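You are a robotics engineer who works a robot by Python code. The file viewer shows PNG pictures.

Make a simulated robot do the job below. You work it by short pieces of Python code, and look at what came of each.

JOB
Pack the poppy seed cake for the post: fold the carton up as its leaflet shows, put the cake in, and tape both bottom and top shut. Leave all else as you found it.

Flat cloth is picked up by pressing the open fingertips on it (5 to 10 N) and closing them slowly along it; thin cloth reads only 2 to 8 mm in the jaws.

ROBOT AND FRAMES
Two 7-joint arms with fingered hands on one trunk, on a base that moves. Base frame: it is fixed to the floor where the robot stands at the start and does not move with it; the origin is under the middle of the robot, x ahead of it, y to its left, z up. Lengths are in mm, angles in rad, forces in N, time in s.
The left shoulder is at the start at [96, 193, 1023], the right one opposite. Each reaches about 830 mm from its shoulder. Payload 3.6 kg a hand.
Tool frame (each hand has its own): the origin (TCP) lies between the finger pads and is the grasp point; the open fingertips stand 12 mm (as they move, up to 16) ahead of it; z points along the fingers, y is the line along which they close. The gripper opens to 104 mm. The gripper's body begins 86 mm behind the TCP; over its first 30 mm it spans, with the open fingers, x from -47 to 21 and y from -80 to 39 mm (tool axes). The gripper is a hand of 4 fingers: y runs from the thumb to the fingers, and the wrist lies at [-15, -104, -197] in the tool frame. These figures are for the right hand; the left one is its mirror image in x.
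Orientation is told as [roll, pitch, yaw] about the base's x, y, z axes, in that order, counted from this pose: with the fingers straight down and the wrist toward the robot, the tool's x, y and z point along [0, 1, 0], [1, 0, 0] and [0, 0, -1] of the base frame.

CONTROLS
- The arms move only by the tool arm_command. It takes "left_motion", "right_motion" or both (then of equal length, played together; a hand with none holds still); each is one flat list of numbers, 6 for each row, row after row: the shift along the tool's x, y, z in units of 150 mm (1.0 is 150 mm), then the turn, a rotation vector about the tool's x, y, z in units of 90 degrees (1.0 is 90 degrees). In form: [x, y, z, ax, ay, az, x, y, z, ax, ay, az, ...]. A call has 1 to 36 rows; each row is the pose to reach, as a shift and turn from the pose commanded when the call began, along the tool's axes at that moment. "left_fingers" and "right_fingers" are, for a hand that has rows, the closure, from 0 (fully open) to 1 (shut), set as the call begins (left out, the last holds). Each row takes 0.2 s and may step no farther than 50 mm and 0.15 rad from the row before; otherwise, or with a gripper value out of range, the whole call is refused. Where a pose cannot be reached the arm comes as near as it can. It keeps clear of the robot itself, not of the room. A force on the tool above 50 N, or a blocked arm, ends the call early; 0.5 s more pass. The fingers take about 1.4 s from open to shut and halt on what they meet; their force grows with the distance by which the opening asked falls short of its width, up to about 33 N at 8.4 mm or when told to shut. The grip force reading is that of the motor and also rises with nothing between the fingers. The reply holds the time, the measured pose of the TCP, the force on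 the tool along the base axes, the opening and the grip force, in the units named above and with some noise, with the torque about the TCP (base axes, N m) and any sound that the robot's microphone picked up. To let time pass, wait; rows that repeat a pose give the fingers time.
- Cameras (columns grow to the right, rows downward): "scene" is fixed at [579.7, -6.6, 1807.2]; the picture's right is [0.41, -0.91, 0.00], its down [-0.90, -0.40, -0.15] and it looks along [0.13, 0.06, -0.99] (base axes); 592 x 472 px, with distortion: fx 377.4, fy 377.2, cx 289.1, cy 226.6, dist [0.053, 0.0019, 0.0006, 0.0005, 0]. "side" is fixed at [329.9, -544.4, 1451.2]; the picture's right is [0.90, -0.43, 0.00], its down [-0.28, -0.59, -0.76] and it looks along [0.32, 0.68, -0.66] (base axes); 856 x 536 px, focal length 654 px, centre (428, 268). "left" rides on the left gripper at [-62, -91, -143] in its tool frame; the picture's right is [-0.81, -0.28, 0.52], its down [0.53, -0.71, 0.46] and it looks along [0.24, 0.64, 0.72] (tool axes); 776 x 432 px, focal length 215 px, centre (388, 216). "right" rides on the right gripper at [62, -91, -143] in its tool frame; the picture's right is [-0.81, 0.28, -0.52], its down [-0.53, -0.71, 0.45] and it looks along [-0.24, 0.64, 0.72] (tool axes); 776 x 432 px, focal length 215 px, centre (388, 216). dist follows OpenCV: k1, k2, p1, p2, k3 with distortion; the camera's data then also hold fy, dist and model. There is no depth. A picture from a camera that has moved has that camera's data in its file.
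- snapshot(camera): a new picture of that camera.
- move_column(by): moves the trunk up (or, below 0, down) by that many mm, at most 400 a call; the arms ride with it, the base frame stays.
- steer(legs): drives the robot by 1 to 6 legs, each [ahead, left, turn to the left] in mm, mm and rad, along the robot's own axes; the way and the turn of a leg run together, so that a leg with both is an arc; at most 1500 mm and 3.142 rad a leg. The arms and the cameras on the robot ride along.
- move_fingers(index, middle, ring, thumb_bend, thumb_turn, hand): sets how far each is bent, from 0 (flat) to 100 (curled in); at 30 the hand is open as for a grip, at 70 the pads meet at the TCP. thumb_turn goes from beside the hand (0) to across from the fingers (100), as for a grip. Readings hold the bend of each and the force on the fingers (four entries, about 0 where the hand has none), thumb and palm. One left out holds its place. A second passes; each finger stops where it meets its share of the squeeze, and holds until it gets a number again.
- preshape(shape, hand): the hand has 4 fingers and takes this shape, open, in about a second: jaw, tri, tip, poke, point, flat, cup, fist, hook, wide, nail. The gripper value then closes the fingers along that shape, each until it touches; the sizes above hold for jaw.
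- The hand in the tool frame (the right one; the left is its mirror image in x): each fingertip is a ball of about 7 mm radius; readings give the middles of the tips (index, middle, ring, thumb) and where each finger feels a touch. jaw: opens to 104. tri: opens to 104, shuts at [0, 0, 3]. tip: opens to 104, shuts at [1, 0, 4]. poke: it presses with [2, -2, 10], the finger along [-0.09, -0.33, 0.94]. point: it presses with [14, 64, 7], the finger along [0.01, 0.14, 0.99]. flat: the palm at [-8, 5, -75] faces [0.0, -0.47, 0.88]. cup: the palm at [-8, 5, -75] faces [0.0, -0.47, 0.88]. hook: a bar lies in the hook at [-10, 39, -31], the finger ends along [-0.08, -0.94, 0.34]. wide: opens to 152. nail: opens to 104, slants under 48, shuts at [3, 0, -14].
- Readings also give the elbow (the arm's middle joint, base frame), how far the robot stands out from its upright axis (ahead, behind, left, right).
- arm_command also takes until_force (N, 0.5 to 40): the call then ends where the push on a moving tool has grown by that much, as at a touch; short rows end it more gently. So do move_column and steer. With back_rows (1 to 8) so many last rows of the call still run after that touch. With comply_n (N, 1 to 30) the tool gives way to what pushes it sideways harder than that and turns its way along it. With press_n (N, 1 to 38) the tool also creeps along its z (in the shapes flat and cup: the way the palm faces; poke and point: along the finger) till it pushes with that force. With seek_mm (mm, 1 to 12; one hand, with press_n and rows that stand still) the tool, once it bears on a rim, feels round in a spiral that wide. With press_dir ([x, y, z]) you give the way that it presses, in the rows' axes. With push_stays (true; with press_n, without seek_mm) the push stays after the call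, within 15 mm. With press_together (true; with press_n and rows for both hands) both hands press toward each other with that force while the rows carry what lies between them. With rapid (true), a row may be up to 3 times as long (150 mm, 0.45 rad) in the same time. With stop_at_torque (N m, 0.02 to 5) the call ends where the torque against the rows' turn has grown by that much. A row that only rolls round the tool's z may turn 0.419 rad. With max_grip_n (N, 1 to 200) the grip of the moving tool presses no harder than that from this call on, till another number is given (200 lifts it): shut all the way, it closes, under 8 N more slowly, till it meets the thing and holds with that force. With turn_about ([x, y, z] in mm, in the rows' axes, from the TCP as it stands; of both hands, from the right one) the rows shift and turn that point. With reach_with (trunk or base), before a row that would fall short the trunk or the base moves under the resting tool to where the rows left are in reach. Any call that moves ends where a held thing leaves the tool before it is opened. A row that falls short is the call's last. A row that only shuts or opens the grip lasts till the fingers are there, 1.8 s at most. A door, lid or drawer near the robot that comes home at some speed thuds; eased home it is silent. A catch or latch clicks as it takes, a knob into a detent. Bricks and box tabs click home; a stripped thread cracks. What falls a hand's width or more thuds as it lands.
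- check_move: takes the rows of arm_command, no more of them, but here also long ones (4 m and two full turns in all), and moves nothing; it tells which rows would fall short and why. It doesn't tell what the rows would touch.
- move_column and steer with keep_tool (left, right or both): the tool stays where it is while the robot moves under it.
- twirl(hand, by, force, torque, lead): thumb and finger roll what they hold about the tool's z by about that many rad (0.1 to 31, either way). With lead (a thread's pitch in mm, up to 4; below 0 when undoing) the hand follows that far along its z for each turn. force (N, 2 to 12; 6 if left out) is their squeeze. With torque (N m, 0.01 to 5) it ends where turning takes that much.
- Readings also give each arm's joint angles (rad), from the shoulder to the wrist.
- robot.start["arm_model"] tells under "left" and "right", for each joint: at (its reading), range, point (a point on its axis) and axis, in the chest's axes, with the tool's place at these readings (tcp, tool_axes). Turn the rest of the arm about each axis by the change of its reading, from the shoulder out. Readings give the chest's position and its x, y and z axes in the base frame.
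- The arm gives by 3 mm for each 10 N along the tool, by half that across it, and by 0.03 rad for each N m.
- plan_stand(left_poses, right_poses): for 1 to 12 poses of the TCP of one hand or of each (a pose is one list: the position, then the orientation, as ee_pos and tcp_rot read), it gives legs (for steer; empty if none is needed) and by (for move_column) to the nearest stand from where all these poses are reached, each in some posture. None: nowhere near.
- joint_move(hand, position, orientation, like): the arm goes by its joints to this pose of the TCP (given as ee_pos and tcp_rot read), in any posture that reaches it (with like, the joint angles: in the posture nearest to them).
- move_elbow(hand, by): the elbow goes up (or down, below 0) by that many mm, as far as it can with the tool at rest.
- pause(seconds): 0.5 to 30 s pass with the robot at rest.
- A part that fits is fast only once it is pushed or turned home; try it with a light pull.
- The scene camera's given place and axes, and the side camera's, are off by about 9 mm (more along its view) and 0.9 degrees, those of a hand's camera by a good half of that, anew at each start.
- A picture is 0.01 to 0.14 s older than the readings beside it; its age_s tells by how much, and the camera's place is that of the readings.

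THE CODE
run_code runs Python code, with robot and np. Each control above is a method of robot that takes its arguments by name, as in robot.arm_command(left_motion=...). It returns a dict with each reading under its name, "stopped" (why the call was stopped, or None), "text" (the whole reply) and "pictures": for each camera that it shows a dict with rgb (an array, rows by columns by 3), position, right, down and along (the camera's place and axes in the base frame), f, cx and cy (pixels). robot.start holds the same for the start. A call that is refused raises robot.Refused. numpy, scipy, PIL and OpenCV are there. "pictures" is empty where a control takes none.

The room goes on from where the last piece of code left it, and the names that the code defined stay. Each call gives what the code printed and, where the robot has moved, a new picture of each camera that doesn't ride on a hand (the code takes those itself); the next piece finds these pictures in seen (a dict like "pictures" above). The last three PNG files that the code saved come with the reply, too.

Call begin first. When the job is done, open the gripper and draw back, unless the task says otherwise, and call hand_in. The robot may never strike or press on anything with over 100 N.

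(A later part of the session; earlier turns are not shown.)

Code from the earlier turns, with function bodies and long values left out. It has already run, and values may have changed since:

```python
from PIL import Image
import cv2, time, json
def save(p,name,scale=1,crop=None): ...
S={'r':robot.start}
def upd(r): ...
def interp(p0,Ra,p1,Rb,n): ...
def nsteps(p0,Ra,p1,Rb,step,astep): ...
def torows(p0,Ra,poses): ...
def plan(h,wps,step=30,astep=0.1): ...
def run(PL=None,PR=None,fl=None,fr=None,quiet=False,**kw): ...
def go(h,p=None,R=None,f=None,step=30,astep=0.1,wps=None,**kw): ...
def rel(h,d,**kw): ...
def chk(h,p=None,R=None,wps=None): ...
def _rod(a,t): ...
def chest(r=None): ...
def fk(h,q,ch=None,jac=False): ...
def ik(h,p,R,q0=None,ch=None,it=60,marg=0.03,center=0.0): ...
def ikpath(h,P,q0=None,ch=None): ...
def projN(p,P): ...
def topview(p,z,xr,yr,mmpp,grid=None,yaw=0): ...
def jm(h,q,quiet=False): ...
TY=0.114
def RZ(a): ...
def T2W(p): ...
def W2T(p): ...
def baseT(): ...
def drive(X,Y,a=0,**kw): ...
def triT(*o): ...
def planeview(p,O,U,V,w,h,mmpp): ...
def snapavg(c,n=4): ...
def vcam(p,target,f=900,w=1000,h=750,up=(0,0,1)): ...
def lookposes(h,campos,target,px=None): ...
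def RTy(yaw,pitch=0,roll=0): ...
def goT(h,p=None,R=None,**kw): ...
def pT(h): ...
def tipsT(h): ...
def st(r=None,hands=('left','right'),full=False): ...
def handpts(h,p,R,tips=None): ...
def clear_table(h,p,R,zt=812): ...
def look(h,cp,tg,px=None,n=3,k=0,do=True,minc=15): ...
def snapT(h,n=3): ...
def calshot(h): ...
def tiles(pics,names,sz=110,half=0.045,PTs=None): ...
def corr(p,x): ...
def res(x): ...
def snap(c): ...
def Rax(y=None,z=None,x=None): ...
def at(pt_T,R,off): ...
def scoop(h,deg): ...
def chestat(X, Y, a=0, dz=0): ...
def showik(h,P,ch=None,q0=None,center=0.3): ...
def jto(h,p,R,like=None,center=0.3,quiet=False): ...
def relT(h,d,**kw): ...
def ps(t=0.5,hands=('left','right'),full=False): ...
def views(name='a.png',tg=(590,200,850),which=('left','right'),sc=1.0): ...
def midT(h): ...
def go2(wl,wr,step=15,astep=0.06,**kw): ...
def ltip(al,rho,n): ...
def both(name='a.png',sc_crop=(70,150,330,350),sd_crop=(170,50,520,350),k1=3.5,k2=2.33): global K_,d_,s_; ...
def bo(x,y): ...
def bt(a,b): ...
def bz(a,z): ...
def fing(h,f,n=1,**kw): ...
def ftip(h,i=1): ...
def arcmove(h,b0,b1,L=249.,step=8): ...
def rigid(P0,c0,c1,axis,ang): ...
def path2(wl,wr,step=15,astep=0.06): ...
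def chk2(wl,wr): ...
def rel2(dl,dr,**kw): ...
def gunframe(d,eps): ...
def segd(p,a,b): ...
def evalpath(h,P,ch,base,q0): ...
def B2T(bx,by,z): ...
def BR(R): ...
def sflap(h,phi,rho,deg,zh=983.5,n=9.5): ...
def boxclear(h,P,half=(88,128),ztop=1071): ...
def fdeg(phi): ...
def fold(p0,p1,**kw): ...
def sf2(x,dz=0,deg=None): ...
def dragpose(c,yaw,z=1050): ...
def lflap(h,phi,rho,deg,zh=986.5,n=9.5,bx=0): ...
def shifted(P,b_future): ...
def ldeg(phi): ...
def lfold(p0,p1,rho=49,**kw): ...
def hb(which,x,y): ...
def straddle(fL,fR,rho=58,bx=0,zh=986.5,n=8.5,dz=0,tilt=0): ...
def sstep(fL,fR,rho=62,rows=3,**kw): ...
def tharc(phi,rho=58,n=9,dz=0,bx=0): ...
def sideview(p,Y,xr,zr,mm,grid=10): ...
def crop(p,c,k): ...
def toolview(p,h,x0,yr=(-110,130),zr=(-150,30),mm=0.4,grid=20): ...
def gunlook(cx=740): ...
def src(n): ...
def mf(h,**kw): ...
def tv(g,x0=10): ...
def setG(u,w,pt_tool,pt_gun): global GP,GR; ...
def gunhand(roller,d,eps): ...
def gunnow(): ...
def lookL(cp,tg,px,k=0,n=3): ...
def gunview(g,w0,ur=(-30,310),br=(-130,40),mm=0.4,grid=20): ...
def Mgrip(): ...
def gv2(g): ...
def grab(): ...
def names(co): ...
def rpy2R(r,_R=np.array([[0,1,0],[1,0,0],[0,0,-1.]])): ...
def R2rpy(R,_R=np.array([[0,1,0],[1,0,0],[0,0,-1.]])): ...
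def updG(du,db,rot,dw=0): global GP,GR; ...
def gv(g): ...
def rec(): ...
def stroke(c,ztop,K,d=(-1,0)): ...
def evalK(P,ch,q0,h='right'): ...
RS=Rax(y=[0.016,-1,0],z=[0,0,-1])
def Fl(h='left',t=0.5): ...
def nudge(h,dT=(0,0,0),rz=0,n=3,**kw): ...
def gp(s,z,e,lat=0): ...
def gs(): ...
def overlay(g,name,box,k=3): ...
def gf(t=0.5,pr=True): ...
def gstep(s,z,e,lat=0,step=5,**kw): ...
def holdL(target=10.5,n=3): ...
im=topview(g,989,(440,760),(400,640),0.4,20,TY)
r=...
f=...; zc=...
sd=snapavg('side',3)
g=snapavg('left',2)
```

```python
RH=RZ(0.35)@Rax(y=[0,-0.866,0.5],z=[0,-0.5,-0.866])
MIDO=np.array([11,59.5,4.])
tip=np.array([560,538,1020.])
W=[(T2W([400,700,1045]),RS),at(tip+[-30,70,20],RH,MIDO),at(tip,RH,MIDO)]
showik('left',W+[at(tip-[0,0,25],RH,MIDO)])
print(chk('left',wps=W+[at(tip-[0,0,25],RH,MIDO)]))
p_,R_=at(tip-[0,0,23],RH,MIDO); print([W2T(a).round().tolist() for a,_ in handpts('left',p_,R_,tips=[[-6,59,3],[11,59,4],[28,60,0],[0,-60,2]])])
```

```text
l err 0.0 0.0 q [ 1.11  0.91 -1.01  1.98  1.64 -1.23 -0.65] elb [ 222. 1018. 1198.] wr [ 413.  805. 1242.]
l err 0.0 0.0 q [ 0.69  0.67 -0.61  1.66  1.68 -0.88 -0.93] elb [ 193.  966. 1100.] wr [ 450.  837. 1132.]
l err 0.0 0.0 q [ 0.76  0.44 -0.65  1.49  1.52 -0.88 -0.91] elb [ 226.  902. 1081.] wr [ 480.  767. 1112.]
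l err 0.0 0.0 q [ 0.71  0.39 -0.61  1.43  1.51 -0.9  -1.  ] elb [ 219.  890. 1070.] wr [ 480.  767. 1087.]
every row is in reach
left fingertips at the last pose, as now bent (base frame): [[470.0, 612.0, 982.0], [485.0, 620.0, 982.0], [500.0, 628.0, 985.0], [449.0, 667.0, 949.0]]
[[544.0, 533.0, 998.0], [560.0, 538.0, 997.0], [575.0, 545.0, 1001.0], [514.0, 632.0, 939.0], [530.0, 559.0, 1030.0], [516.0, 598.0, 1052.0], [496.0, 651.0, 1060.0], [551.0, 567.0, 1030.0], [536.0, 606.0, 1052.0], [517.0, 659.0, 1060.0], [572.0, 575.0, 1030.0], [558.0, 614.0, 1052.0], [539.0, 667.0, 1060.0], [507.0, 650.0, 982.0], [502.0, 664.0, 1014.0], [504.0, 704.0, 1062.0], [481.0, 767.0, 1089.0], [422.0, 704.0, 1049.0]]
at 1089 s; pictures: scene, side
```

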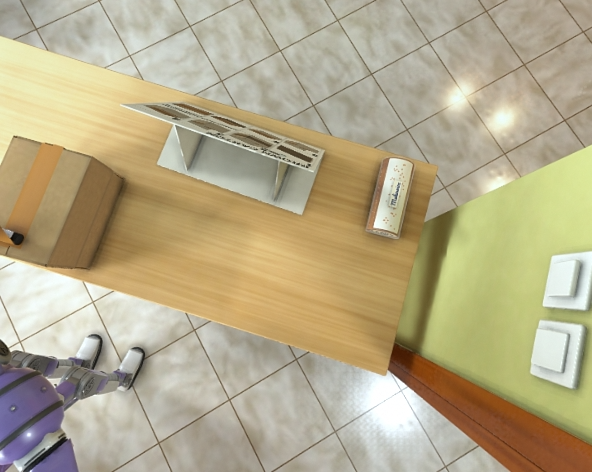

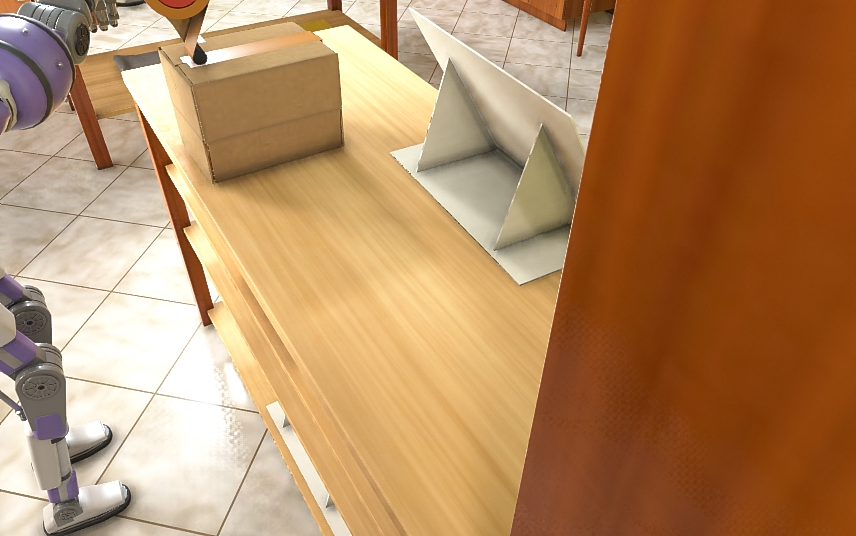

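```python
tip=np.array([570,538,1020.])
W=[(T2W([400,700,1045]),RS),at(tip+[-30,70,20],RH,MIDO),at(tip,RH,MIDO)]
go('left',wps=W,f=0.0,step=25,quiet=True); gf()
for z in (1002,997,994,991,989,987):
    go('left',*at([570,538,z],RH,MIDO),step=4,quiet=True); F=Fl(); print(tipsT('left').round(1).tolist())
    if F[2]>7: break
gf()
g=snapavg('left',2); save(g,'a.png')
sd=snapavg('side',3); Image.fromarray(overlay(sd,'',(100,0,380,200),4)).save('c.png')
```

```text
s,lat,z,e [90.8 -4.3 12.6 55.1] Fgun(d,l,z) [ 0.1 -0.7  6.2] FL [ 0.3  0.  -0.1] g 76.4 []
l [540.2 583.5 975.4] F [ 0.1 -0.2  0.1] M [-0.04  0.   -0.01] [0.0, 0.0, 0.0, 0.1, 0.1, 0.1]
[[552.0, 532.5, 1001.3], [568.7, 537.2, 1001.1], [584.3, 544.6, 1004.8], [522.4, 631.1, 944.0]]
l [541.7 584.2 969.7] F [ 0.3  0.1 -0.3] M [ 0.01 -0.01  0.02] [0.0, 0.0, 0.0, 0.0, 0.0, 0.0]
[[553.1, 533.2, 996.0], [569.8, 538.0, 995.9], [585.4, 545.4, 999.8], [524.3, 631.6, 937.9]]
l [541.9 585.4 967.9] F [-0.   0.2  0.4] M [-0.   -0.01  0.01] [0.3, 0.2, 0.0, 0.0, 0.1, 0.0]
[[553.6, 534.6, 994.4], [570.3, 539.4, 994.2], [585.9, 546.8, 998.0], [524.2, 632.6, 935.9]]
l [541.2 583.7 967.4] F [-0.9  0.4  3.5] M [-0.16 -0.1   0.02] [1.1, 2.1, 0.0, 0.0, 0.0, 0.1]
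[[553.8, 532.8, 994.6], [570.6, 537.3, 994.3], [585.2, 545.2, 997.5], [523.5, 631.0, 935.4]]
l [541.8 584.3 965.7] F [-2.   0.8  8. ] M [-0.41 -0.26 -0.05] [1.9, 6.4, 0.0, 0.0, 0.0, 0.0]
[[553.7, 532.7, 994.5], [570.4, 537.3, 993.5], [585.5, 545.7, 996.1], [524.4, 631.5, 933.6]]
s,lat,z,e [91.8 -4.3 12.3 55.3] Fgun(d,l,z) [-0.2  0.1  5.4] FL [-1.2 -0.3  8.2] g 89.6 []
at 1101 s; pictures: scene, side, a.png, c.png
```

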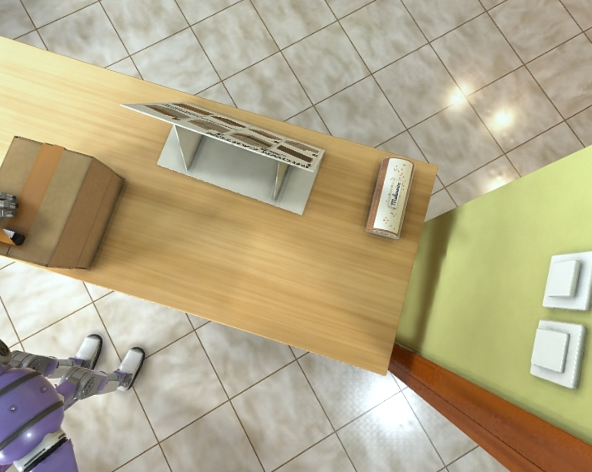

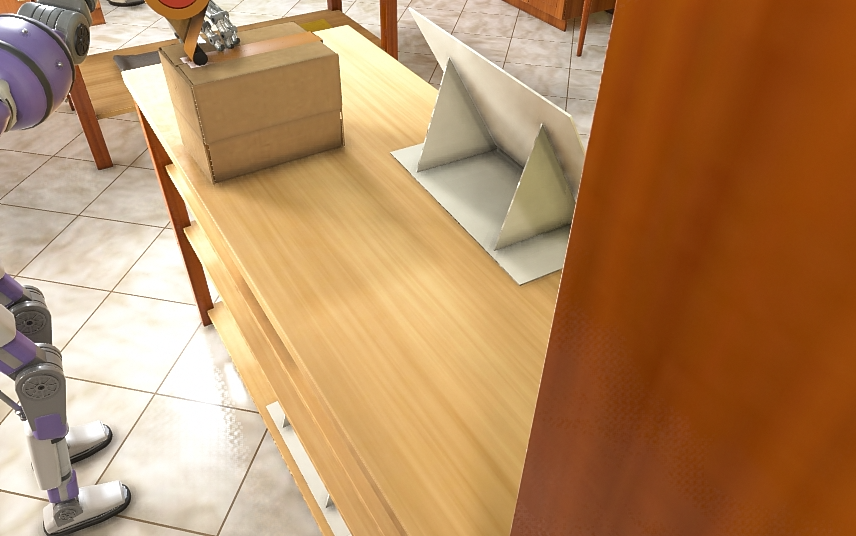

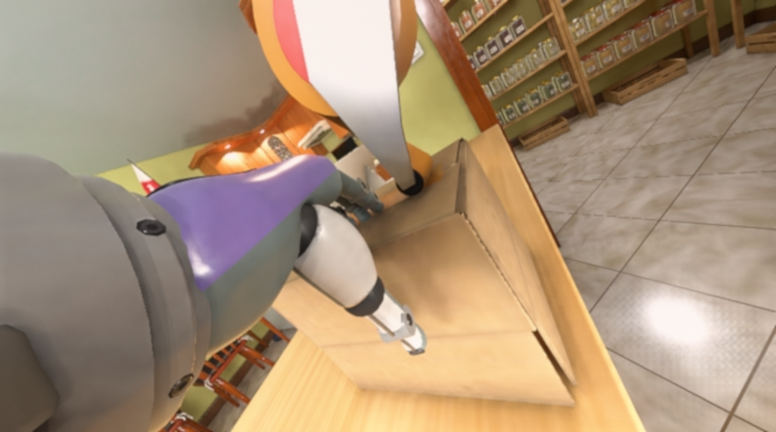

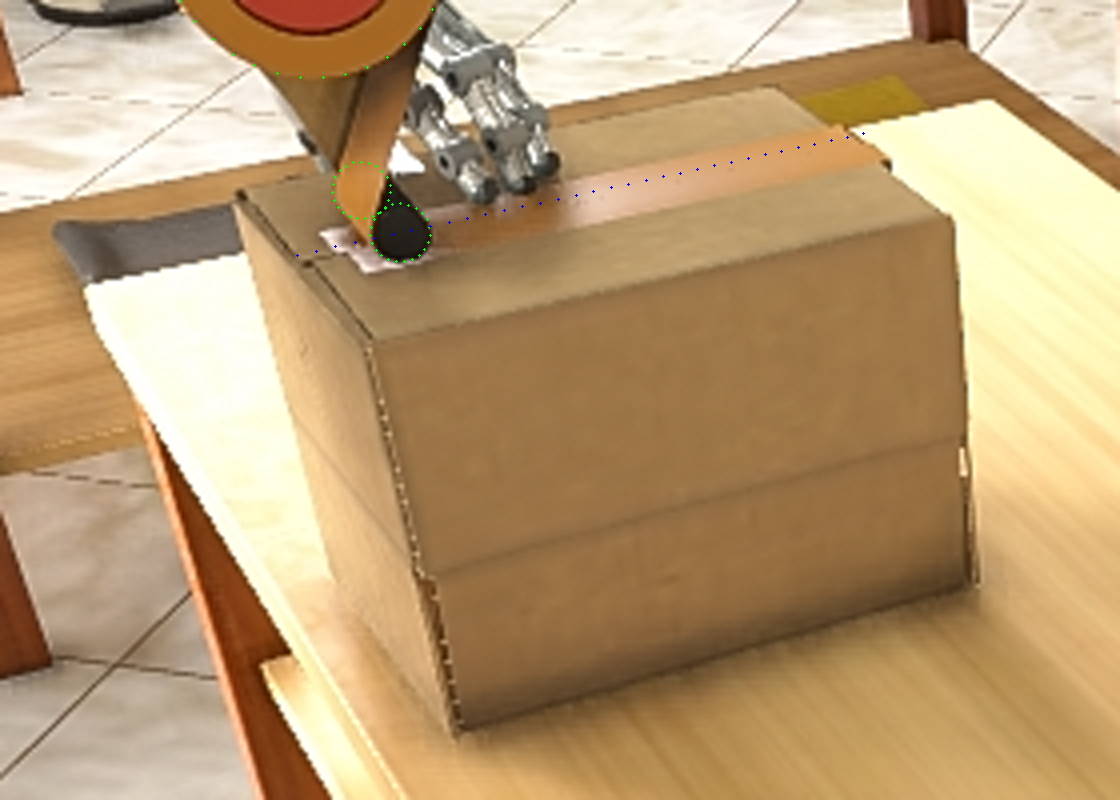

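```python
def Cmat(e,cb=1.3,cu=0.15):
    e=np.radians(e); u=np.array([np.cos(e),np.sin(e)]); b=np.array([np.sin(e),-np.cos(e)]); return cb*np.outer(b,b)+cu*np.outer(u,u)
OFF=np.array([0.,3.0])
def fstep(c,th,e,Ft=5,lat=-3,step=3,gain=0.7):
    global OFF
    n=np.array([np.sin(np.radians(th)),np.cos(np.radians(th))]); C=Cmat(e)
    t=np.array(c,float)+OFF-C@(Ft*n)
    f=gstep(t[0],t[1],e,lat=lat,step=step); fn=f[0]*n[0]+f[2]*n[1]
    m=gs(); err=(np.array([m[0],m[2]])-t)@n; k=n@C@n+0.25
    OFF=OFF+n*np.clip((fn-Ft)*k*gain+err*0.3,-2.5,2.5)
    return f
for s,e in ((104,50),(116,45),(125,41)):
    f=fstep((s,12),0,e,5.5)
print(OFF)
Cn=np.array([128.5,-1.5])
for th,e in ((12,39),(28,38),(44,37),(60,36)):
    f=fstep(Cn+13.5*np.array([np.sin(np.radians(th)),np.cos(np.radians(th))]),th,e,5,step=2); print(OFF)
    if np.linalg.norm(f)>10: break
g=snapavg('left',2); save(g,'a.png',3,(340,100,600,330))
sd=snapavg('side',3); Image.fromarray(overlay(sd,'',(100,0,380,200),4)).save('c.png')
```

```text
s,lat,z,e [106.1  -0.5  13.7  49.9] Fgun(d,l,z) [0.3 0.4 5.3] FL [ 0.  -0.  10.7] g 85.2 []
s,lat,z,e [119.5  -3.8  12.8  44.4] Fgun(d,l,z) [-0.1  0.1  6.2] FL [-0.4 -0.1 10.5] g 87.8 []
s,lat,z,e [127.   -2.9  12.   41.2] Fgun(d,l,z) [1.  0.2 6.2] FL [-0.  -0.3 10.4] g 91.0 []
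[0.    4.969]
s,lat,z,e [137.1  -2.5   9.   40.2] Fgun(d,l,z) [0.8 0.1 0.8] FL [-0.5 -0.8  9.4] g 70.4 []
[-0.52   2.524]
s,lat,z,e [134.7  -3.   10.4  37.9] Fgun(d,l,z) [1.8 0.1 1.4] FL [-0.1 -0.9  9.6] g 70.5 []
[-1.147  1.345]
s,lat,z,e [137.7  -4.9   7.   37.3] Fgun(d,l,z) [2.6 0.3 1.4] FL [ 0.3 -0.7  9.5] g 86.2 []
[-1.674  0.799]
s,lat,z,e [138.2  -0.9   8.2  35.7] Fgun(d,l,z) [3.4 0.5 2.3] FL [ 0.3 -0.4  9.9] g 87.3 []
[-1.482  0.91 ]
at 1118 s; pictures: scene, side, a.png, c.png
```

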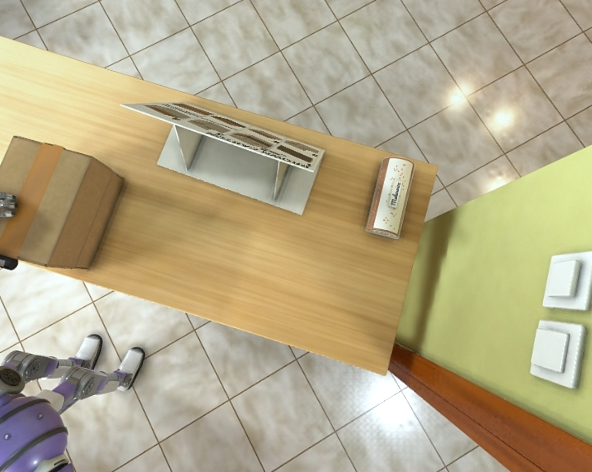

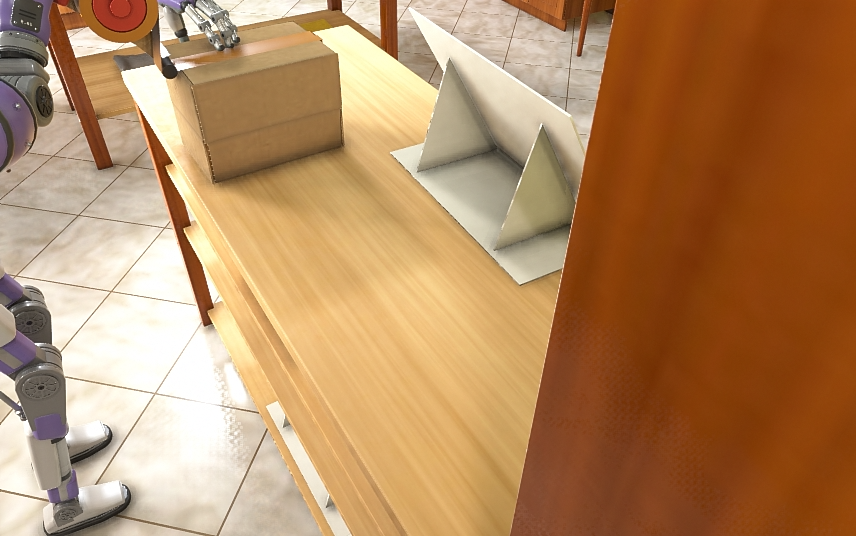

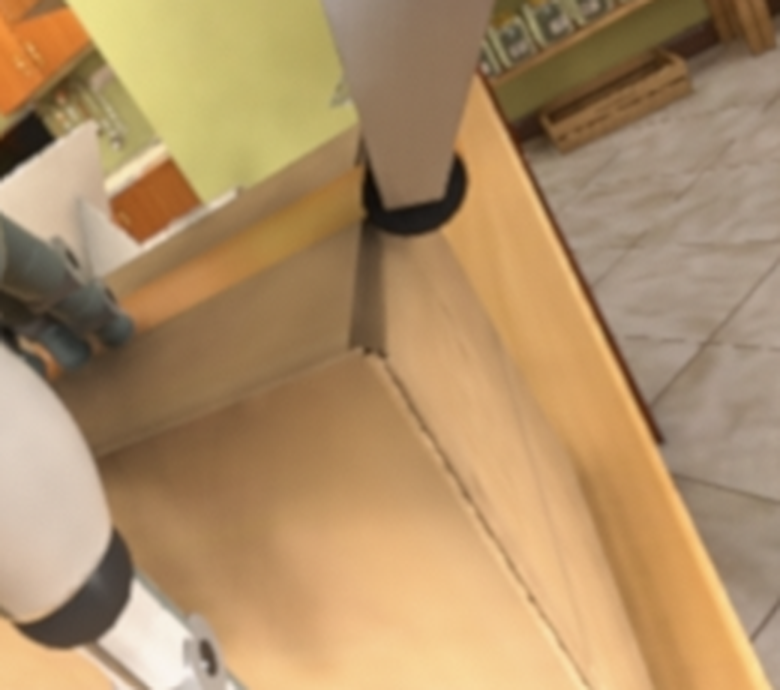

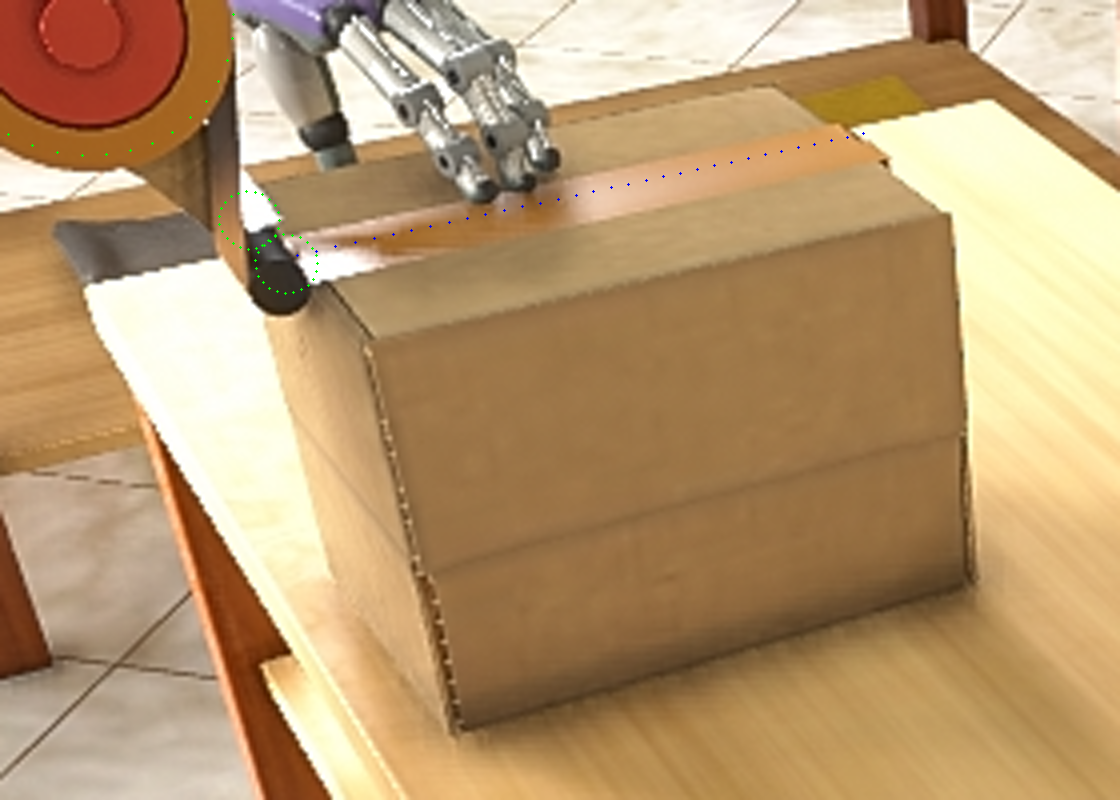

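```python
OFF=np.array([-2.0,3.5])
for th,e in ((75,35),(90,34)):
    f=fstep(Cn+14*np.array([np.sin(np.radians(th)),np.cos(np.radians(th))]),th,e,4.5,step=2); print(OFF)
for z in (-8,-16,-25):
    f=fstep((142.5,z),90,33,4.5,step=2.5); print(OFF)
    if np.linalg.norm(f)>10: break
g=snapavg('left',2); save(g,'a.png',3,(340,100,600,330))
sd=snapavg('side',3); Image.fromarray(overlay(sd,'',(100,0,380,200),4)).save('c.png')
```

```text
s,lat,z,e [139.   -2.6   4.   35.6] Fgun(d,l,z) [ 2.5 -0.1  1. ] FL [-0.2  0.1 10.4] g 87.2 []
[-2.679  3.318]
s,lat,z,e [136.1  -3.4   4.   34. ] Fgun(d,l,z) [ 3.5 -0.4  0.7] FL [-0.1  0.2 10. ] g 90.8 []
[-3.612  3.318]
s,lat,z,e [137.7  -2.4  -3.7  33.4] Fgun(d,l,z) [3.3 0.1 0.3] FL [-0.2  0.2  9.7] g 89.9 []
[-3.901  3.318]
s,lat,z,e [137.3  -3.6 -10.3  33.1] Fgun(d,l,z) [3.6 0.1 0.6] FL [0.  0.7 9.6] g 92.0 []
[-4.102  3.318]
s,lat,z,e [136.6  -2.6 -19.7  33.1] Fgun(d,l,z) [3.2 0.5 0.4] FL [-0.2 -0.1  9.7] g 91.8 []
[-4.646  3.318]
at 1126 s; pictures: scene, side, a.png, c.png
```

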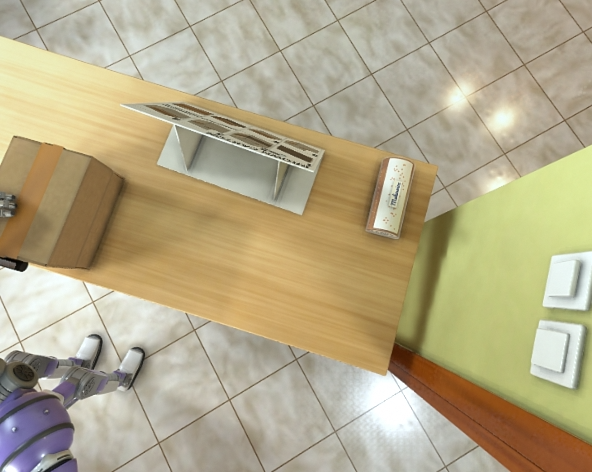

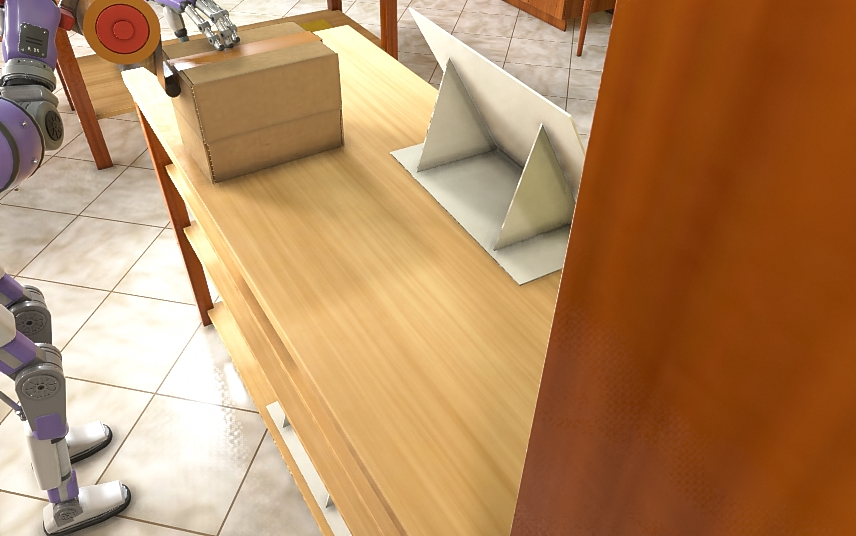

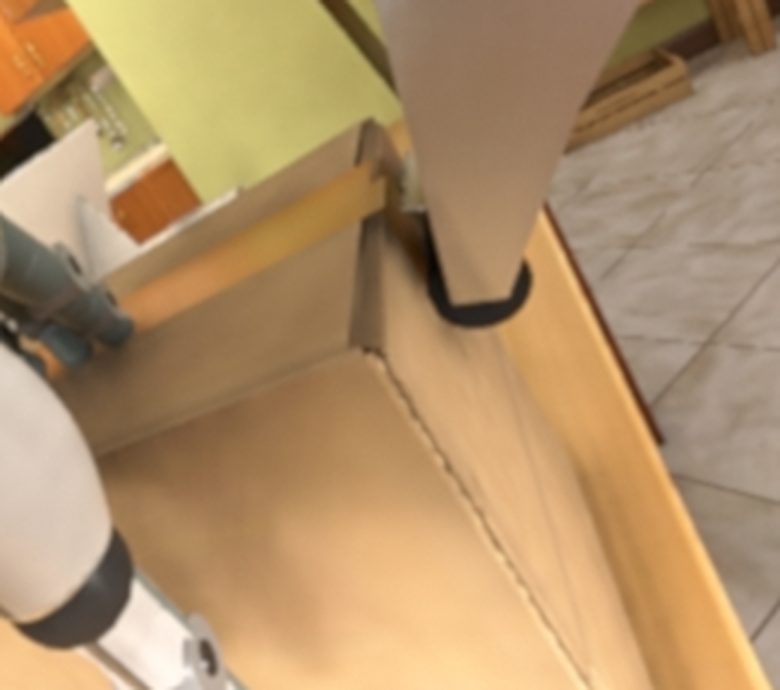

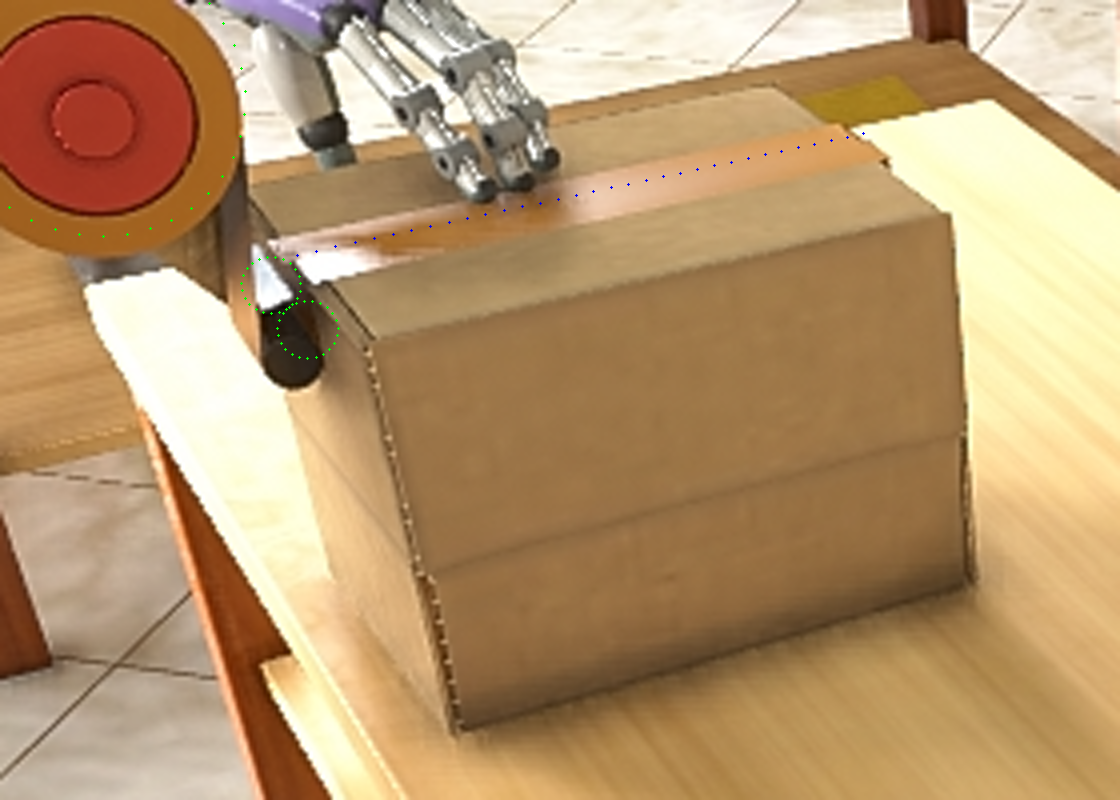

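```python
def enh(g,box,k,gam=0.6):
    x0,y0,x1,y1=box; im=g['rgb'][y0:y1,x0:x1].astype(np.float32)/255; im=cv2.resize(im,None,fx=k,fy=k,interpolation=cv2.INTER_CUBIC).clip(0,1)**gam
    hsv=cv2.cvtColor(im,cv2.COLOR_RGB2HSV); hsv[...,1]=(hsv[...,1]*1.6).clip(0,1); return (cv2.cvtColor(hsv,cv2.COLOR_HSV2RGB)*255).astype(np.uint8)
g=snapavg('left',8); sd=snapavg('side',8)
Image.fromarray(enh(g,(430,125,530,225),8)).save('a.png'); Image.fromarray(enh(sd,(150,50,210,110),13)).save('b.png')
Image.fromarray(gunview(g,-29,ur=(-40,200),br=(-110,50),mm=0.25,grid=10)).save('c.png')
print(S['r']['right_finger forces'],S['r']['right_touch'])
```

```text
[41.0, 20.1, 28.6, 0.0, 46.3, 47.9] [[10.4, 21.6, -60.5], [-10.6, -4.5, -44.1], [-25.2, -7.2, -45.4], [16.2, -1.6, -41.6]]
at 1126 s; pictures: a.png, b.png, c.png
```

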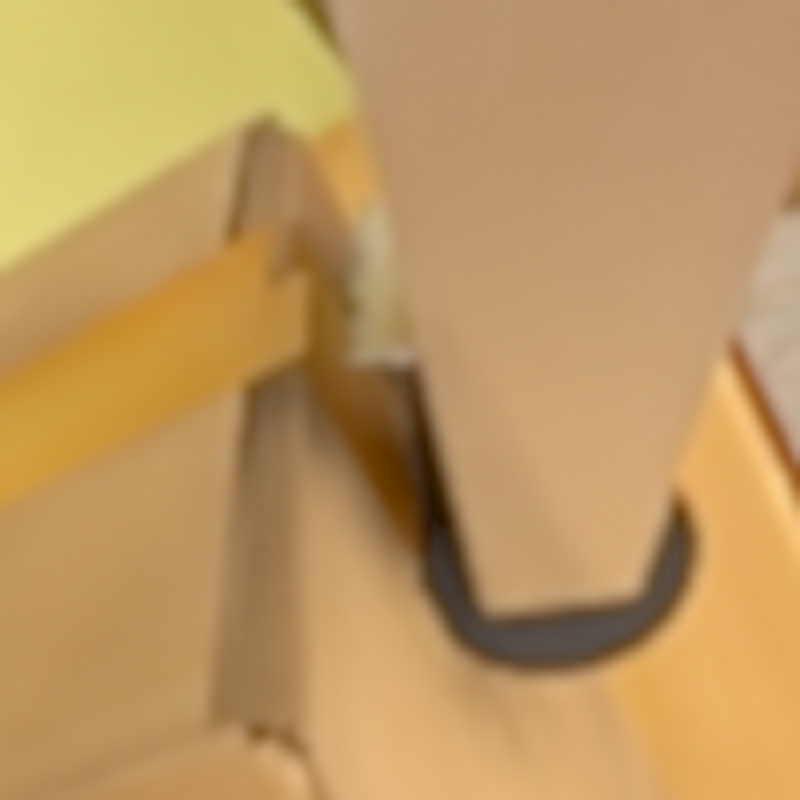

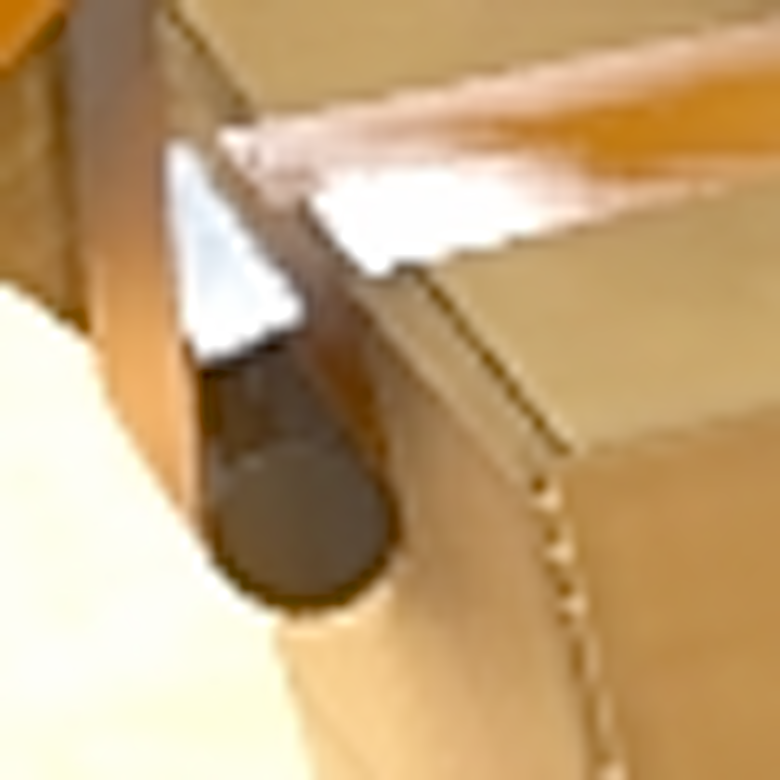

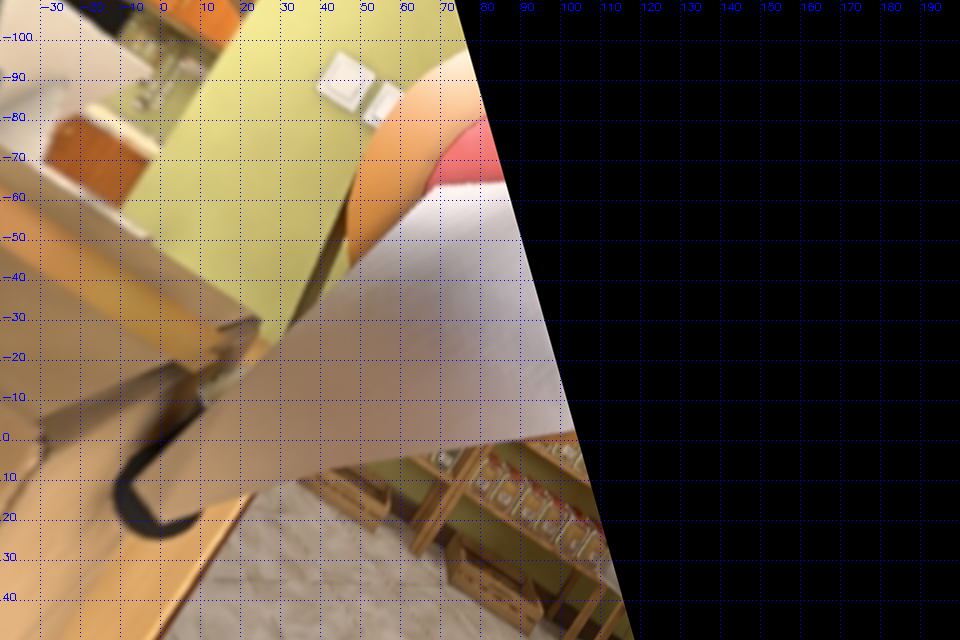

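```python
updG(-1,13,-0.055); m=gs(); print(m)
sc_=m[0]-1.0
for z in (-39,-47,-55,-61):
    f=gstep(sc_,z,35,lat=-3,step=2.5)
    sc_=0.5*(sc_+gs()[0])+np.clip((f[0]-4.2)*0.6,-1.5,1.5)
g=snapavg('left',6); sd=snapavg('side',6)
Image.fromarray(enh(g,(430,125,560,255),6)).save('a.png'); Image.fromarray(enh(sd,(140,50,220,130),10)).save('b.png')
Image.fromarray(gunview(g,-29,ur=(-40,200),br=(-110,50),mm=0.25,grid=10)).save('c.png')
st(None,('right',),True)
```

```text
GP [-225.1  -50.9  -71. ] [[0.993, 0.12, 0.007], [0.117, -0.979, 0.169], [0.027, -0.167, -0.986]]
[142.846  -2.59  -31.105  36.207]
s,lat,z,e [142.2  -2.6 -41.2  35.2] Fgun(d,l,z) [4.5 0.  0.5] FL [ 1.3 -0.9  9.9] g 91.9 ['heard: rip']
s,lat,z,e [141.3  -5.1 -45.   34.7] Fgun(d,l,z) [ 4.3 -0.   0.3] FL [ 0.5  0.1 10. ] g 92.8 []
s,lat,z,e [141.4  -2.3 -54.   34.9] Fgun(d,l,z) [4.1 0.5 0.3] FL [0.5 0.3 9.6] g 92.4 []
s,lat,z,e [140.8  -4.  -61.6  35.1] Fgun(d,l,z) [5.1 0.2 0.2] FL [ 0.7 -0.1  9.9] g 92.9 []
t 1132.7  baseT [ 32.37 591.26  -0.01] trunk [-529.0, 8.0]
  R pT [ 284.8  569.8 1088.9] rpyT [ 1.88  -1.052 -0.326] F [-5.1  0.1 -4. ] M [ 0.2   1.12 -0.18] gap 32.0 g 92.9 ff [42.3, 22.6, 29.6, 0.0, 42.7, 49.2]
     q [0.353, 0.876, -1.161, 1.899, 0.476, 1.087, 0.75] elbowT [  97.  177. 1094.] tips [[3.3, -11.0, -45.2], [-10.5, -12.0, -52.8], [-24.0, -15.2, -52.9], [21.1, 27.9, -25.2]] [93.0, 97.0, 95.0, 98.0, 81.0]
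   left_touch : [[-5.7, 53.1, 7.1], [11.0, 56.1, 8.9], None, None]
   right_touch : [[11.3, 21.7, -59.6], [-13.2, -6.0, -45.2], [-25.1, -7.0, -44.8], [15.3, -1.7, -41.6]]
at 1133 s; pictures: scene, side, a.png, b.png, c.png
```

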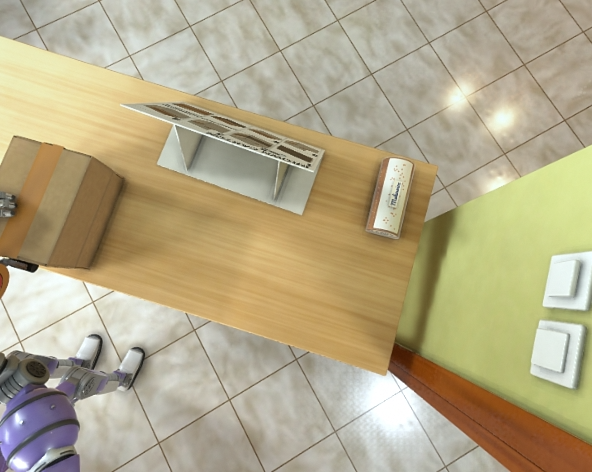

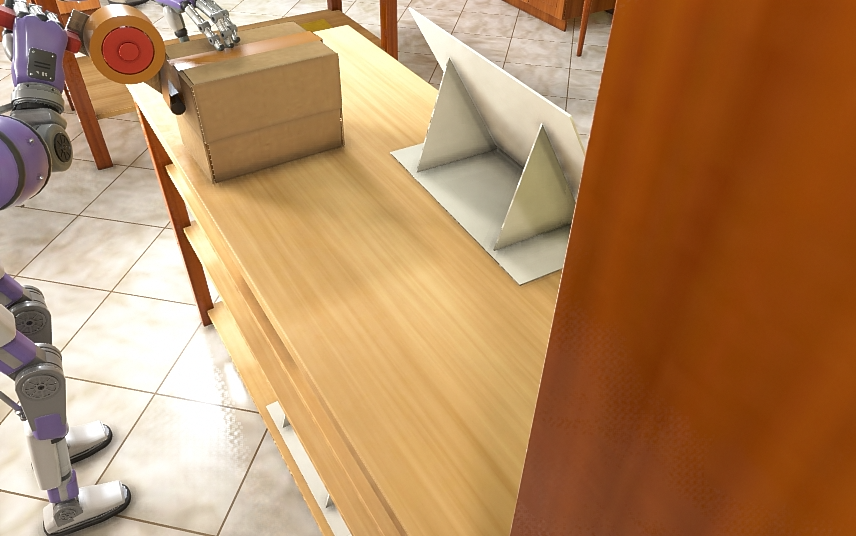

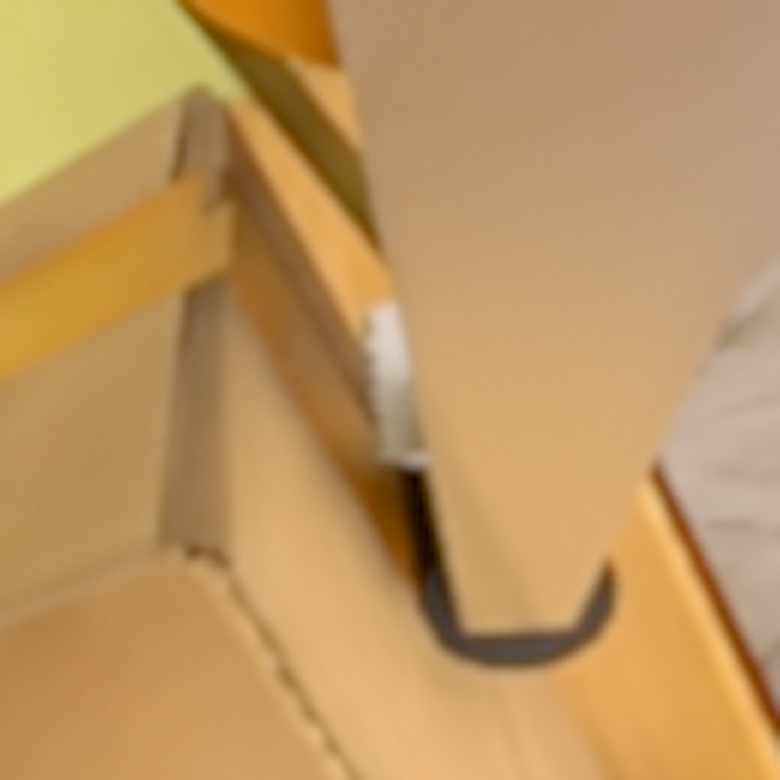

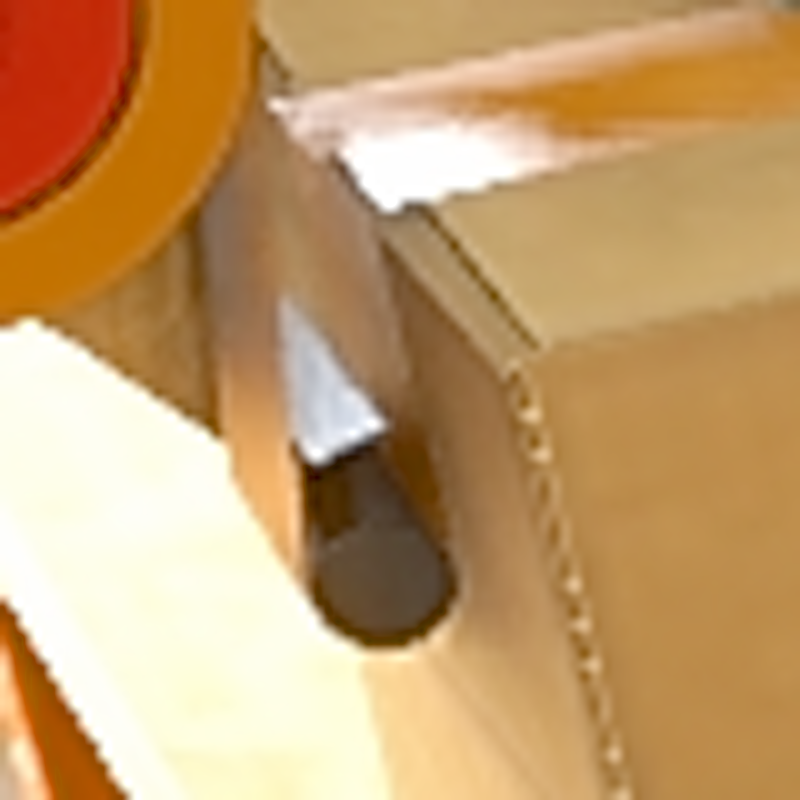

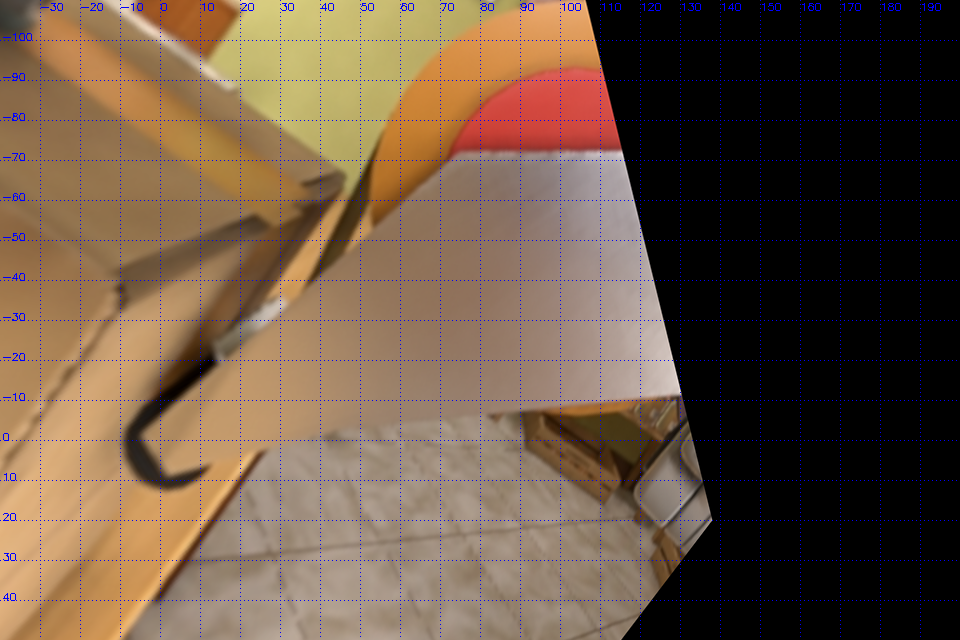

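```python
def heard(r): return [l for l in r['text'].split('\n') if 'heard' in l.lower()]
def gstep(s,z,e,lat=0,step=5,**kw):
    r=go('right',*gp(s,z,e,lat),step=step,astep=0.03,quiet=True,**kw)
    if r['stopped'] or heard(r): print('  ->',r['stopped'],heard(r))
    return gf()
sc_=141.5
for e in (40,45,49,52,55):
    f=gstep(sc_,-62,e,lat=-3,step=2.5)
    sc_=0.5*(sc_+gs()[0])+np.clip((f[0]-4.2)*0.8,-2,2)
    print('   M',S['r']['right_moment'])
    if f[0]>8: break
g=snapavg('left',6); sd=snapavg('side',6)
Image.fromarray(enh(g,(430,125,560,255),6)).save('a.png'); Image.fromarray(enh(sd,(140,30,240,130),8)).save('b.png')
Image.fromarray(gunview(g,-29,ur=(-40,200),br=(-110,50),mm=0.25,grid=10)).save('c.png')
```

```text
s,lat,z,e [142.3  -1.6 -61.2  39.8] Fgun(d,l,z) [ 3.1  0.3 -0.1] FL [ 0.7  0.3 10.2] g 92.9 []
   M [0.16, 1.02, -0.1]
s,lat,z,e [142.2  -2.4 -60.7  45.2] Fgun(d,l,z) [3.4 0.6 0.7] FL [ 0.3  0.4 10.2] g 93.7 []
   M [0.1, 1.04, -0.14]
  -> None ['heard: snap']
s,lat,z,e [142.5  -3.  -62.3  49.1] Fgun(d,l,z) [5.6 0.1 2.1] FL [0.9 0.1 9.9] g 95.2 []
   M [0.03, 1.1, -0.15]
s,lat,z,e [142.5  -2.5 -62.7  52. ] Fgun(d,l,z) [5.9 0.4 2.4] FL [1.6 0.2 9.5] g 95.8 []
   M [0.08, 1.14, -0.2]
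s,lat,z,e [142.3  -3.  -62.3  55. ] Fgun(d,l,z) [4.8 0.5 1.1] FL [ 2.1 -0.5  9.8] g 95.5 []
   M [0.19, 1.13, -0.12]
at 1144 s; pictures: scene, side, a.png, b.png, c.png
```

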